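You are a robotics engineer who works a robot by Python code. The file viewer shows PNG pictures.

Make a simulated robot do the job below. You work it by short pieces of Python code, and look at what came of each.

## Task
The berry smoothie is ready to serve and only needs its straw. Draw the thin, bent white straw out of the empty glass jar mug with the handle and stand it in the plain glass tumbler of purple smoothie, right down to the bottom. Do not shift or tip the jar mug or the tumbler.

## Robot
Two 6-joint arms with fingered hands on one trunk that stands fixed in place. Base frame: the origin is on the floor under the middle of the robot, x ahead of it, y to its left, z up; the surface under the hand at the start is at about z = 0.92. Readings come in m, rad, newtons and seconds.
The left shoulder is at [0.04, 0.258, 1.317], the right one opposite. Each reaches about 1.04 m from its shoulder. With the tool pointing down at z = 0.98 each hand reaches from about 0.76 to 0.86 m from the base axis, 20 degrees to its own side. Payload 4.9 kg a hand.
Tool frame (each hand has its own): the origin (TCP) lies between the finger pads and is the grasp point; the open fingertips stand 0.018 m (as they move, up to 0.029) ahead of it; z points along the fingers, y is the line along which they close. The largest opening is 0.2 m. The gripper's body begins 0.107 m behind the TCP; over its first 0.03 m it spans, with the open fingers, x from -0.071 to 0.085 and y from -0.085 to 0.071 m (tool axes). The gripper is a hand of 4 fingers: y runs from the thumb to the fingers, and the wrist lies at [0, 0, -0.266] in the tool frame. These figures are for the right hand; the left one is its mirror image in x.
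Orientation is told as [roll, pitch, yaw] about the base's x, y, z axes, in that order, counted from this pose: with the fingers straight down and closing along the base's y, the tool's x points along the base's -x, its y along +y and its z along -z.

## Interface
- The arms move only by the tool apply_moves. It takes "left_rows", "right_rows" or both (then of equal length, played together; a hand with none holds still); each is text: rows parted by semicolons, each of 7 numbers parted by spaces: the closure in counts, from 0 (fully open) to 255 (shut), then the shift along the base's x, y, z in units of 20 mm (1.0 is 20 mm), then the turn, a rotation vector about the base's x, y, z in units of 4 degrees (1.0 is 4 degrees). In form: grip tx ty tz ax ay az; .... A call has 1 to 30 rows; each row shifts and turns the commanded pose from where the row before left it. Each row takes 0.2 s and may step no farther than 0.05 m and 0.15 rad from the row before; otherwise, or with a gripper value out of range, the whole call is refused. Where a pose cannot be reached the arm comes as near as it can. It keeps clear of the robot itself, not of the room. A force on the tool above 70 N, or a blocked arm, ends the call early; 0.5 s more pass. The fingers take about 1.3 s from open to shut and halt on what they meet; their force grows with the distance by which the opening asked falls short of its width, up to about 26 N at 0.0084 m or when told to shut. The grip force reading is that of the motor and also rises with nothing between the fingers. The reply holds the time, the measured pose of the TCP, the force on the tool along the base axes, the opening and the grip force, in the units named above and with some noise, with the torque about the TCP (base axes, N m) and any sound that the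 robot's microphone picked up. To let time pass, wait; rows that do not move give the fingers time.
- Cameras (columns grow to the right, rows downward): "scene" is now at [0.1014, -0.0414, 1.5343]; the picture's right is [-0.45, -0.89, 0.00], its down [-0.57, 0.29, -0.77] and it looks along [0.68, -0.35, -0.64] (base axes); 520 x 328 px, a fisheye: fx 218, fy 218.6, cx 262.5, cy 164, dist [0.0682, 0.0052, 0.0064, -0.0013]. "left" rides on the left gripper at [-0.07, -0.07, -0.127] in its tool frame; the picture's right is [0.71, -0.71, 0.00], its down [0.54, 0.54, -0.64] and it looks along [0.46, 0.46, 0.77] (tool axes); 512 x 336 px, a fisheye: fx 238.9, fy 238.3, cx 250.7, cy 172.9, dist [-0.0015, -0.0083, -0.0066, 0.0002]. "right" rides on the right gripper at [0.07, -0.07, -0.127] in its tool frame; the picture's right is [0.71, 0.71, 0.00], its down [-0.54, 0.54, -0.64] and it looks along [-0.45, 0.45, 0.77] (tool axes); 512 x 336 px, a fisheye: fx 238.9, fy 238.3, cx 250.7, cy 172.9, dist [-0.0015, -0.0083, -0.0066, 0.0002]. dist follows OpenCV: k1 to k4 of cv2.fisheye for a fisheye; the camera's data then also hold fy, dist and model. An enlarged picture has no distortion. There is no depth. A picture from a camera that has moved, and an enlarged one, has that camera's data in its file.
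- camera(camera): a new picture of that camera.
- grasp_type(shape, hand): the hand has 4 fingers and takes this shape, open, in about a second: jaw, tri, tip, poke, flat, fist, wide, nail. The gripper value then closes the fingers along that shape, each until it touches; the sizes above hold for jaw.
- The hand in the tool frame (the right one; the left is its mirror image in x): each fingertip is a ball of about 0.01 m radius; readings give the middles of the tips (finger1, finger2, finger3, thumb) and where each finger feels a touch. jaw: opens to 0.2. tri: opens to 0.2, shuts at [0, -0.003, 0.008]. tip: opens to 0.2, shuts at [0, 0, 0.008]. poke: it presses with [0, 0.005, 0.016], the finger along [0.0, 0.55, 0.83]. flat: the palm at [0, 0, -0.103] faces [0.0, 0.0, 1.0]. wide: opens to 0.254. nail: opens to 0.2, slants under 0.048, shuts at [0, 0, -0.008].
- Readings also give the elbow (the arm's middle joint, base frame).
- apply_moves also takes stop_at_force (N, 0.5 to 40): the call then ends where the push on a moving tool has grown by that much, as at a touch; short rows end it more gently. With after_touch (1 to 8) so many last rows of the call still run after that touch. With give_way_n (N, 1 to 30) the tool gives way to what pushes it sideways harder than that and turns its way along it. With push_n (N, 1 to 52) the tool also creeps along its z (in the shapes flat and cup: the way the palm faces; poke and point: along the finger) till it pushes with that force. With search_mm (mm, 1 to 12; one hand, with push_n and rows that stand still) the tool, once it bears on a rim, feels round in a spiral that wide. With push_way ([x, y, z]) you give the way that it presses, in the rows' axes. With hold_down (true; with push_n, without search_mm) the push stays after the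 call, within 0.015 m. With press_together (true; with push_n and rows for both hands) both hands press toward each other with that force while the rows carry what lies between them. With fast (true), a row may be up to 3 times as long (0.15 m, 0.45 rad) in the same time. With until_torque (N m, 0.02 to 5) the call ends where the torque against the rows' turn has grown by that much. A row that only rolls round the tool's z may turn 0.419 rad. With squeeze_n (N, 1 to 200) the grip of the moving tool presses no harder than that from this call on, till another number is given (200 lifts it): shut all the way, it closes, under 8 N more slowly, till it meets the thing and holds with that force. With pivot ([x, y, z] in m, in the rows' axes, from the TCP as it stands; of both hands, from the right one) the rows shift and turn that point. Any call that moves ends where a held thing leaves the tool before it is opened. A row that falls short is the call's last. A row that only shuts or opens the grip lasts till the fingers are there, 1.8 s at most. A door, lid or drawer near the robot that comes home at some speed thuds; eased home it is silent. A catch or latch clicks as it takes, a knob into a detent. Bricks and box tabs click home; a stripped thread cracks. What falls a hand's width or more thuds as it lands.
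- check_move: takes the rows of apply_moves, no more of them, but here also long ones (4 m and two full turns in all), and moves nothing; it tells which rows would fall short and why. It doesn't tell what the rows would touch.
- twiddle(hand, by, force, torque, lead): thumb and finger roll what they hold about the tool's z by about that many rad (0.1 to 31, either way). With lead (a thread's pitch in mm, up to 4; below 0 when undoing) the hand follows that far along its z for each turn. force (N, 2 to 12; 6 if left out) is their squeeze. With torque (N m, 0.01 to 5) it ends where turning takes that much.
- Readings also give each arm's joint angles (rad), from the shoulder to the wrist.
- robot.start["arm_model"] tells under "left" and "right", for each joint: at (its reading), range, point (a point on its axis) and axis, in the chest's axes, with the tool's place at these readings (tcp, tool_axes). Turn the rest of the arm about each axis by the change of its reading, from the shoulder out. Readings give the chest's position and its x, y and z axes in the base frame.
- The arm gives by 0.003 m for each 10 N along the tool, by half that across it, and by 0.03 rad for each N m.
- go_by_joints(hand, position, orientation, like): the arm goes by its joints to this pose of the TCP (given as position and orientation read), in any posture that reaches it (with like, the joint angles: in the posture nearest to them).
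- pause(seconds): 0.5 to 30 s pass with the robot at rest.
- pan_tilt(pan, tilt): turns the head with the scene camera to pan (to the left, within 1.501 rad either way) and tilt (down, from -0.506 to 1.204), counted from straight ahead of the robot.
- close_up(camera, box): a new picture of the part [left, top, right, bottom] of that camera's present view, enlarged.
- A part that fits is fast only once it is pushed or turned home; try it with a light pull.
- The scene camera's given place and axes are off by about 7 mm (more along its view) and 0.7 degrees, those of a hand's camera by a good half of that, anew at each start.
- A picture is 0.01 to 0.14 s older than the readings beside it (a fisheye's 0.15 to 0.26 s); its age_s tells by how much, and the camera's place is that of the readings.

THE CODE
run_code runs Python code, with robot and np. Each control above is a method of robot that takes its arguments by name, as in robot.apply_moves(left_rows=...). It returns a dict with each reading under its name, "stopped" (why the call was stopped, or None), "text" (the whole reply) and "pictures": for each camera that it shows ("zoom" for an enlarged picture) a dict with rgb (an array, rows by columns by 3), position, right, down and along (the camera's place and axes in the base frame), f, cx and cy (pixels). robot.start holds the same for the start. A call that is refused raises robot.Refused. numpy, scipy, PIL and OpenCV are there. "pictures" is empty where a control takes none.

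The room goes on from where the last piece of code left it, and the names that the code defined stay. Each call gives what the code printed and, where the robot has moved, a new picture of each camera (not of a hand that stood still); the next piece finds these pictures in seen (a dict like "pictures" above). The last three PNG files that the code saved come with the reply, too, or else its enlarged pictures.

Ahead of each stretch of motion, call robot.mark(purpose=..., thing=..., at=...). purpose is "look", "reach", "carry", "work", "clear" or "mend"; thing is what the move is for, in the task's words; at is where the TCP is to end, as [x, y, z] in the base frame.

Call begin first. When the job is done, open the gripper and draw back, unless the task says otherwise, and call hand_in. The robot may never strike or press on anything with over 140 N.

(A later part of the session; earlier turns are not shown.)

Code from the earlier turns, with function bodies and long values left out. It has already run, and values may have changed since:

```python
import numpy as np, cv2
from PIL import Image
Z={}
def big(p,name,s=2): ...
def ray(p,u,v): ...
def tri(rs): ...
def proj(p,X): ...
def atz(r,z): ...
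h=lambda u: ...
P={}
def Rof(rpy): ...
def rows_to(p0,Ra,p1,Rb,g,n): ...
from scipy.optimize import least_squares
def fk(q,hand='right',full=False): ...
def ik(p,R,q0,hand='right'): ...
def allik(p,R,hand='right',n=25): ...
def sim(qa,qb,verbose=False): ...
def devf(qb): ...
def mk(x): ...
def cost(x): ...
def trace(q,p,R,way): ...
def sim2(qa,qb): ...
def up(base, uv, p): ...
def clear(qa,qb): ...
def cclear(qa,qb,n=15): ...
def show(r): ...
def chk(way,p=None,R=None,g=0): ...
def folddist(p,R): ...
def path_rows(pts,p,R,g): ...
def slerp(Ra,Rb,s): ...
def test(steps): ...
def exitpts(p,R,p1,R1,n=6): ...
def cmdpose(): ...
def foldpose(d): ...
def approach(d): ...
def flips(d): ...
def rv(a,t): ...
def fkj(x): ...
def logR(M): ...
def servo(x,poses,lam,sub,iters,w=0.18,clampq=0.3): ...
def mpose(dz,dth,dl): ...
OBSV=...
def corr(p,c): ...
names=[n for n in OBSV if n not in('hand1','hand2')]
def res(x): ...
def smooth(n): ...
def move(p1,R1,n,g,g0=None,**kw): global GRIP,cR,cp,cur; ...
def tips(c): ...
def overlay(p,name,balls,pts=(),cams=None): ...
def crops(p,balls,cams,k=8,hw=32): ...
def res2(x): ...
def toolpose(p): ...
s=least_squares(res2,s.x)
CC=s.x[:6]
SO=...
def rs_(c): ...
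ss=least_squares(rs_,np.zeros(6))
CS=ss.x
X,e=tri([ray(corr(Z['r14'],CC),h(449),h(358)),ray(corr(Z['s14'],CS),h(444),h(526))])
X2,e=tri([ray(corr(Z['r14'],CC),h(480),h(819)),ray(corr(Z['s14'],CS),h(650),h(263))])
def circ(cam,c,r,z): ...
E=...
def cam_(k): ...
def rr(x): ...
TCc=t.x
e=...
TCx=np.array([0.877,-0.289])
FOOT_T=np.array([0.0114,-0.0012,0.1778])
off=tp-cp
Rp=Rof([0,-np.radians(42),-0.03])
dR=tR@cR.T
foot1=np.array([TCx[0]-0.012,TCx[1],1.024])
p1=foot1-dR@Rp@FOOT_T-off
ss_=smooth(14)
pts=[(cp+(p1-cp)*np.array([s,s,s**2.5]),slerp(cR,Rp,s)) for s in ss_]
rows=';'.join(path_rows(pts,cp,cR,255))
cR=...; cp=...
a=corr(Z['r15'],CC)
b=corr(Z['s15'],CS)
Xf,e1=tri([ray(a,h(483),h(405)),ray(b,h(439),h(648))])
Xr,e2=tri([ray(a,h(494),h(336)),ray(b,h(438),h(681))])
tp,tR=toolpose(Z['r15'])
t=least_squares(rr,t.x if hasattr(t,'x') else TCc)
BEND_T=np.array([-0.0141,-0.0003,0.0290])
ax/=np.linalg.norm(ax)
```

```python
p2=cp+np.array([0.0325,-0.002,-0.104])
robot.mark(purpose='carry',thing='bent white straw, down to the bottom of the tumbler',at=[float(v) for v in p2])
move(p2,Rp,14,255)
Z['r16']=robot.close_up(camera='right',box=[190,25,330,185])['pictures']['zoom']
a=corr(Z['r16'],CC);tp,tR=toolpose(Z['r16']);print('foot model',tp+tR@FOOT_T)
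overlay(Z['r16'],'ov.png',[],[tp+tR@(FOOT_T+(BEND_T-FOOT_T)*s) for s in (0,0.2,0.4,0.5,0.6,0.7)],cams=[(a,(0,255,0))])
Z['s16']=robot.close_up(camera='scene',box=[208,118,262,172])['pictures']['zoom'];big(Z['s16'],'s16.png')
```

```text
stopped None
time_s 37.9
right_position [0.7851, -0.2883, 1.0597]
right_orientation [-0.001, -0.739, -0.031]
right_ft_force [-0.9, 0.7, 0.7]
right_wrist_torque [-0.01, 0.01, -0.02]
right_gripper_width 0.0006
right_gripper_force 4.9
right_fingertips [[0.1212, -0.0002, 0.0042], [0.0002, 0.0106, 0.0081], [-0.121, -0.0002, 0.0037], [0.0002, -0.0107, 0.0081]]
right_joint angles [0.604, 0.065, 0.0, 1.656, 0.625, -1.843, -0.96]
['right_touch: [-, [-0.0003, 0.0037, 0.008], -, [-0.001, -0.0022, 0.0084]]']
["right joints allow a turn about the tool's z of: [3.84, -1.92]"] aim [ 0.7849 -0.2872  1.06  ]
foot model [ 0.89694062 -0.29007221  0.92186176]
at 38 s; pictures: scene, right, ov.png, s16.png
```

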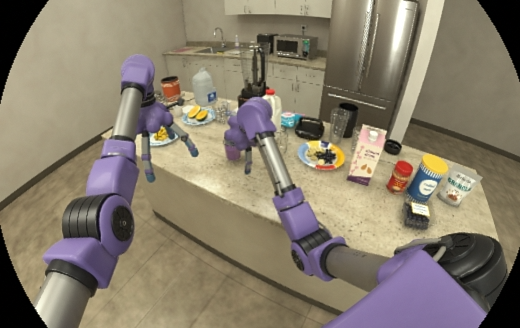

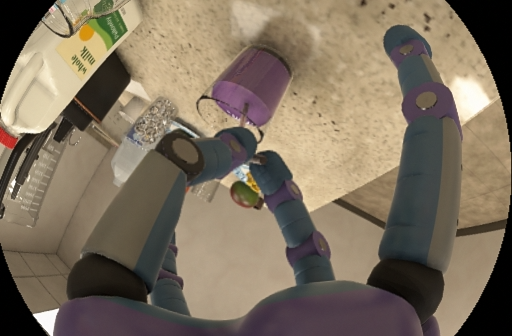

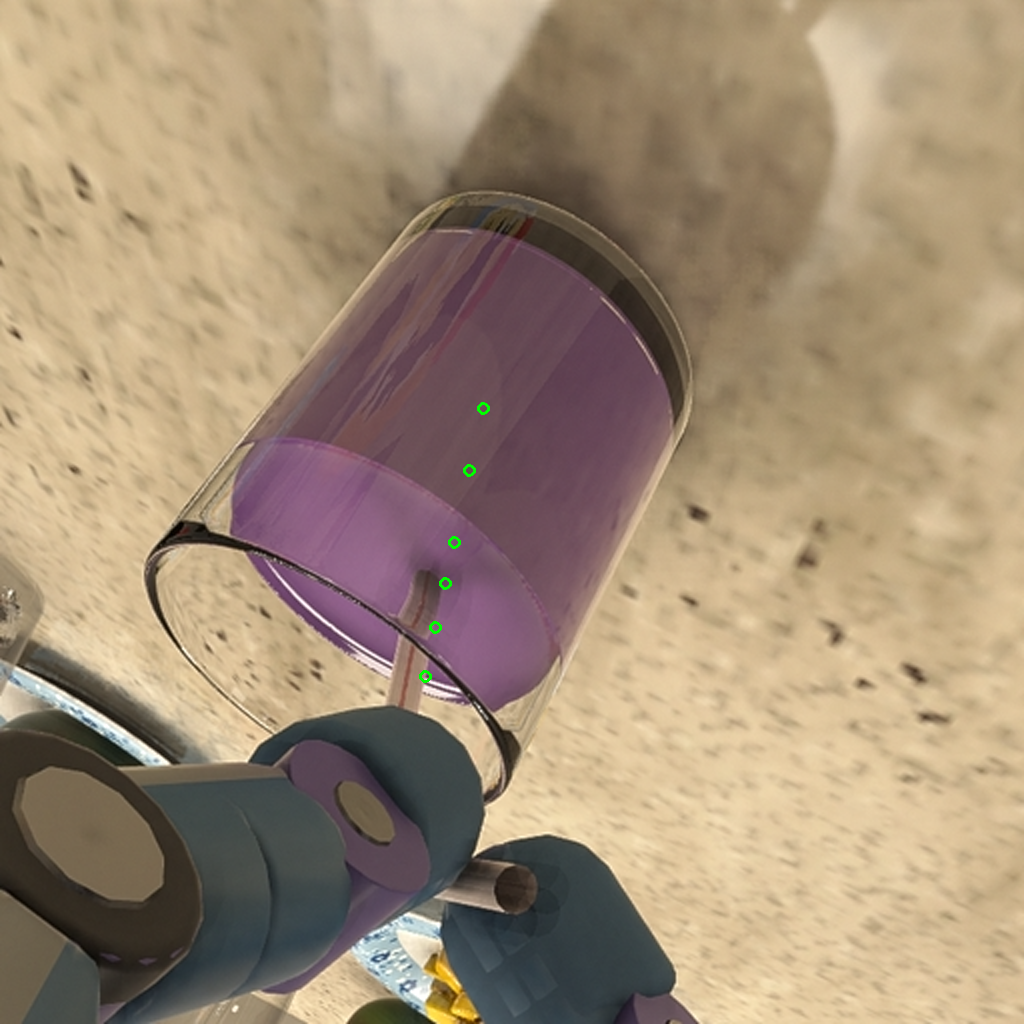

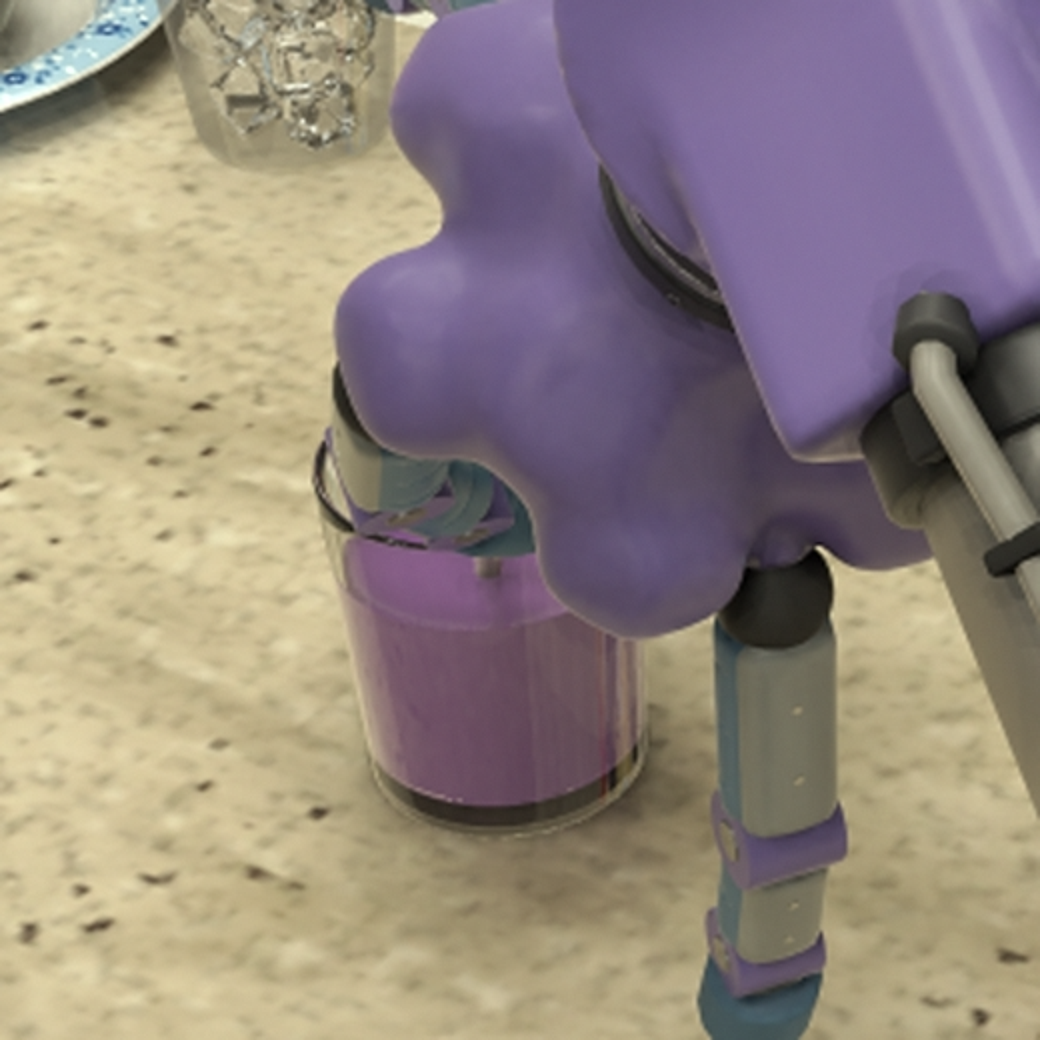

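```python
p3=cp+np.array([-0.105,-0.04,0.125])
robot.mark(purpose='clear',thing='bent white straw in the tumbler',at=[float(v) for v in p3])
rows=['238 0 0 0 0 0 0','220 0 0 0 0 0 0','210 0 0 0 0 0 0']
ss_=smooth(11)
pts=[(cp+(p3-cp)*np.array([s,s**3,s]),Rp) for s in ss_]
gs=[205,200,190,165,135,100,65,30,0,0,0]
rows+=['%d '%g+r.split(' ',1)[1] for g,r in zip(gs,path_rows(pts,cp,cR,0))]
rows=';'.join(rows)
t=robot.check_move(right_rows=rows)['text'];print(t)
if t.startswith('every'):
    cur=robot.apply_moves(right_rows=rows);cp=p3;GRIP=0;show(cur)
    Z['r17']=robot.close_up(camera='right',box=[215,40,335,160])['pictures']['zoom'];big(Z['r17'],'r17.png')
    Z['s17']=robot.close_up(camera='scene',box=[208,115,262,169])['pictures']['zoom'];big(Z['s17'],'s17.png')
```

```text
every row is in reach
right fingertips at the last pose, as now bent (base frame): [[0.594, -0.324, 1.1], [0.686, -0.316, 1.179], [0.772, -0.33, 1.264], [0.686, -0.337, 1.179]]
stopped None
time_s 42.2
right_position [0.6812, -0.3262, 1.1852]
right_orientation [-0.001, -0.739, -0.031]
right_ft_force [-1.2, -0.2, 0.9]
right_wrist_torque [-0.04, -0.02, 0.02]
right_gripper_width 0.1993
right_gripper_force 0.1
right_fingertips [[0.144, 0.0009, -0.0108], [0.0, 0.1086, 0.0081], [-0.1461, -0.0001, -0.0124], [-0.0002, -0.1108, 0.0079]]
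right_joint angles [0.646, 0.271, 0.0, 2.007, 1.204, -2.443, -0.494]
[]
at 42 s; pictures: scene, right, r17.png, s17.png
```

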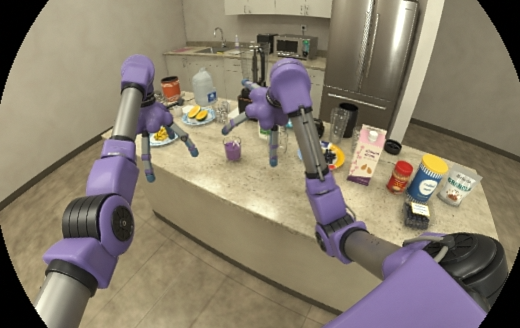

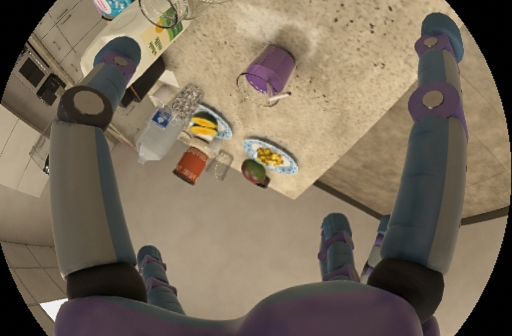

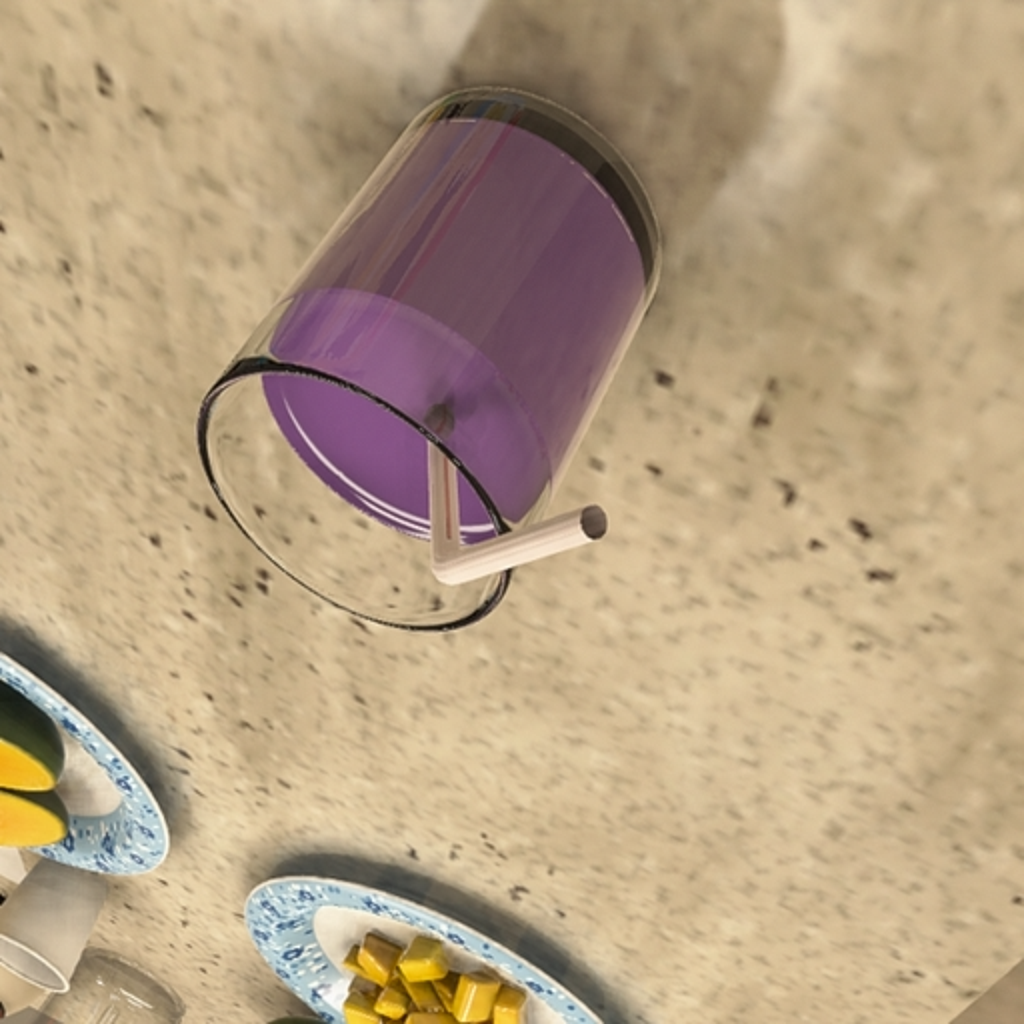

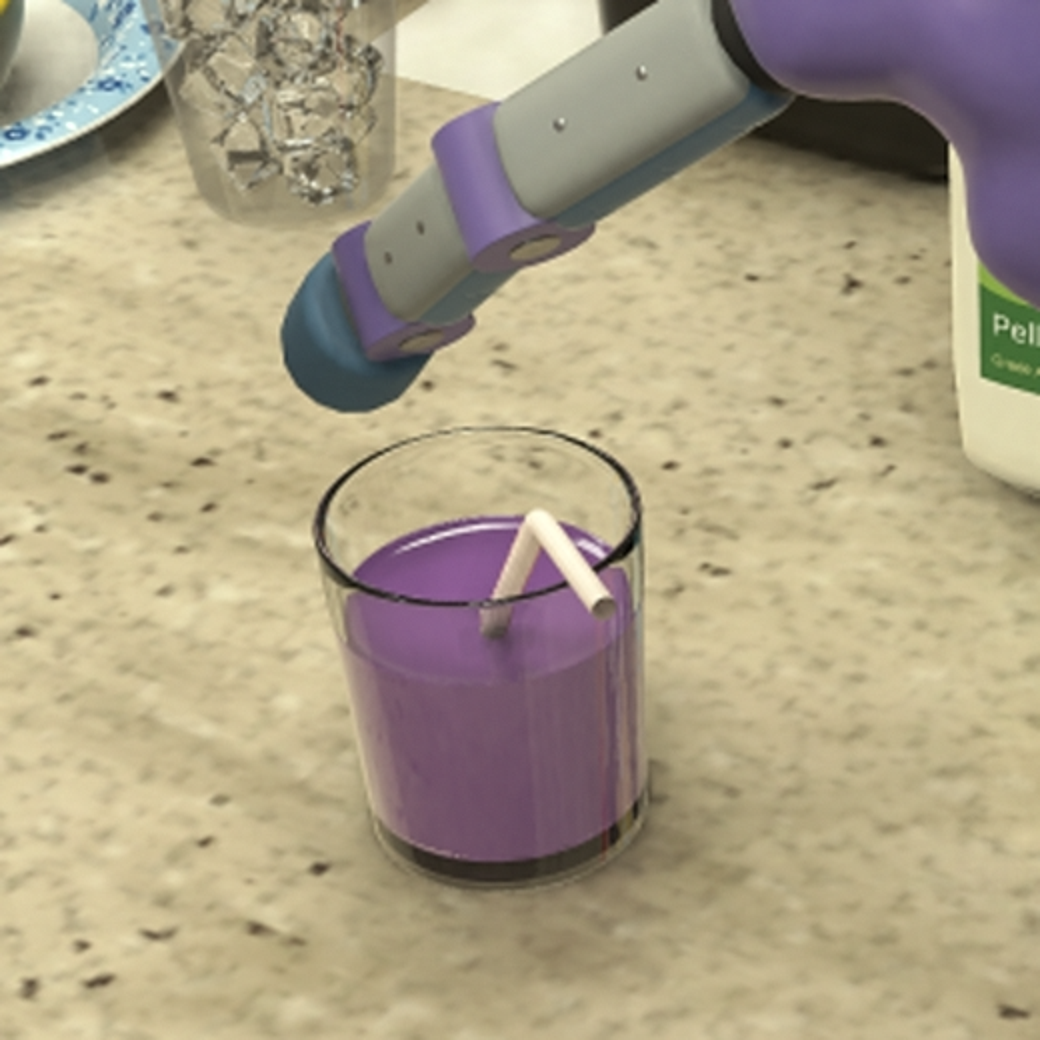

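```python
robot.pause(seconds=2.0)
Z['s18']=robot.close_up(camera='scene',box=[208,115,262,169])['pictures']['zoom']
Z['r18']=robot.close_up(camera='right',box=[215,40,335,160])['pictures']['zoom']
a=corr(Z['r17'],CC);b=corr(Z['s17'],CS)
out={}
for n,u,v in (('tip',(594,522),(603,606)),('bend',(446,571),(538,520)),('rimc',(355,494),(478,516))):
    out[n],e=tri([ray(a,h(u[0]),h(u[1])),ray(b,h(v[0]),h(v[1]))]);print(n,out[n].round(4),e)
X,e=tri([ray(a,h(442),h(448)),ray(b,h(500),h(597))])
def plane(c,u,v):
    n=np.cross(ray(c,h(u[0]),h(u[1]))[1],ray(c,h(v[0]),h(v[1]))[1]);return n/np.linalg.norm(n)
d=np.cross(plane(a,(446,560),(442,450)),plane(b,(534,525),(503,595)));d/=np.linalg.norm(d);d*=-np.sign(d[2])
print('dir',d.round(3),np.degrees(np.arccos(-d[2])),'foot',(out['bend']+0.149*d).round(4),'bend above rim',out['bend'][2]-out['rimc'][2])
def warp_to(src,dst):
    Ks=np.array([[src['f'],0,src['cx']],[0,src['f'],src['cy']],[0,0,1]]);Kd=np.array([[dst['f'],0,dst['cx']],[0,dst['f'],dst['cy']],[0,0,1]])
    return cv2.warpPerspective(src['rgb'],Kd@np.linalg.inv(Ks),dst['rgb'].shape[1::-1])
def shift(A,B,box):
    x0,y0,x1,y1=box;g=lambda I:cv2.cvtColor(I,cv2.COLOR_RGB2GRAY).astype(np.float32)
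    r=cv2.matchTemplate(g(B)[y0-15:y1+15,x0-15:x1+15],g(A)[y0:y1,x0:x1],cv2.TM_CCOEFF_NORMED);_,m_,_,l=cv2.minMaxLoc(r);return l[0]-15,l[1]-15,round(m_,2)
A=Z['s2']['rgb'];B=warp_to(Z['s18'],Z['s2']);print('counter',shift(A,B,(25,360,180,460)),'tumbler',shift(A,B,(160,150,250,395)))
A=Z['s3']['rgb'];B=warp_to(Z['s14'],Z['s3']);print('milk',shift(A,B,(160,250,225,340)),'counter',shift(A,B,(70,310,150,470)),'jar',shift(A,B,(225,300,290,350)))
Image.fromarray(np.hstack([Z['s18']['rgb'][:512,:512],Z['r18']['rgb']])).save('end.png')
print('straw moved since',shift(Z['s17']['rgb'],Z['s18']['rgb'],(255,250,312,312)))
```

```text
tip [ 0.7769 -0.285   1.0406] [0.0013, 0.0013]
bend [ 0.8221 -0.2868  1.037 ] [0.0017, 0.0017]
rimc [ 0.8855 -0.2925  0.9969] [0.0003, 0.0003]
dir [ 0.621 -0.014 -0.783] 38.42524573560588 foot [ 0.9146 -0.2889  0.9202] bend above rim 0.04004744215624678
counter (-3, -2, 0.99) tumbler (-3, -2, 0.97)
milk (-2, -2, 0.96) counter (-2, -2, 0.98) jar (-3, -2, 0.97)
straw moved since (0, 0, 1.0)
at 44 s; pictures: scene, end.png
```

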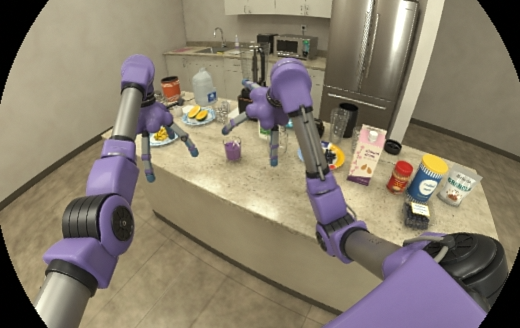

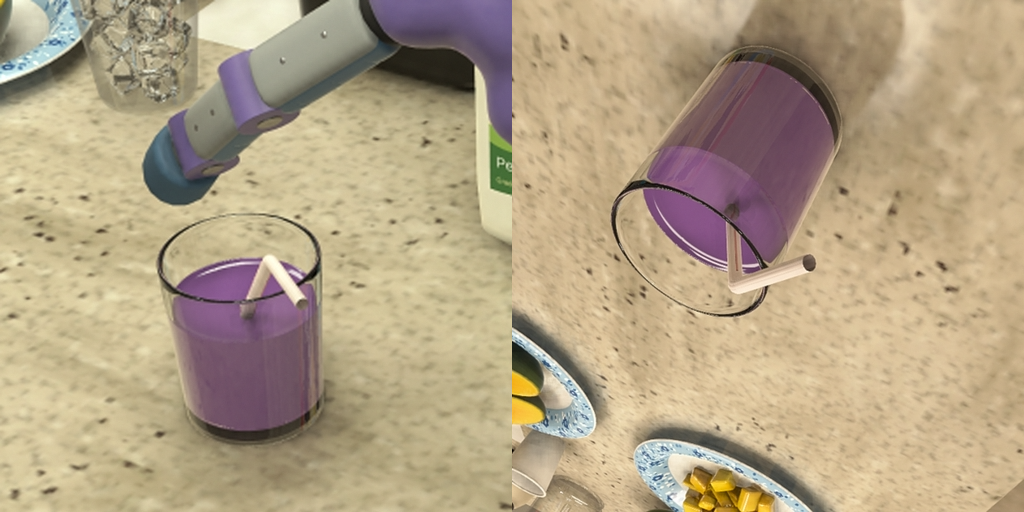

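Request:
hand_in()

```text
Handed in.
```

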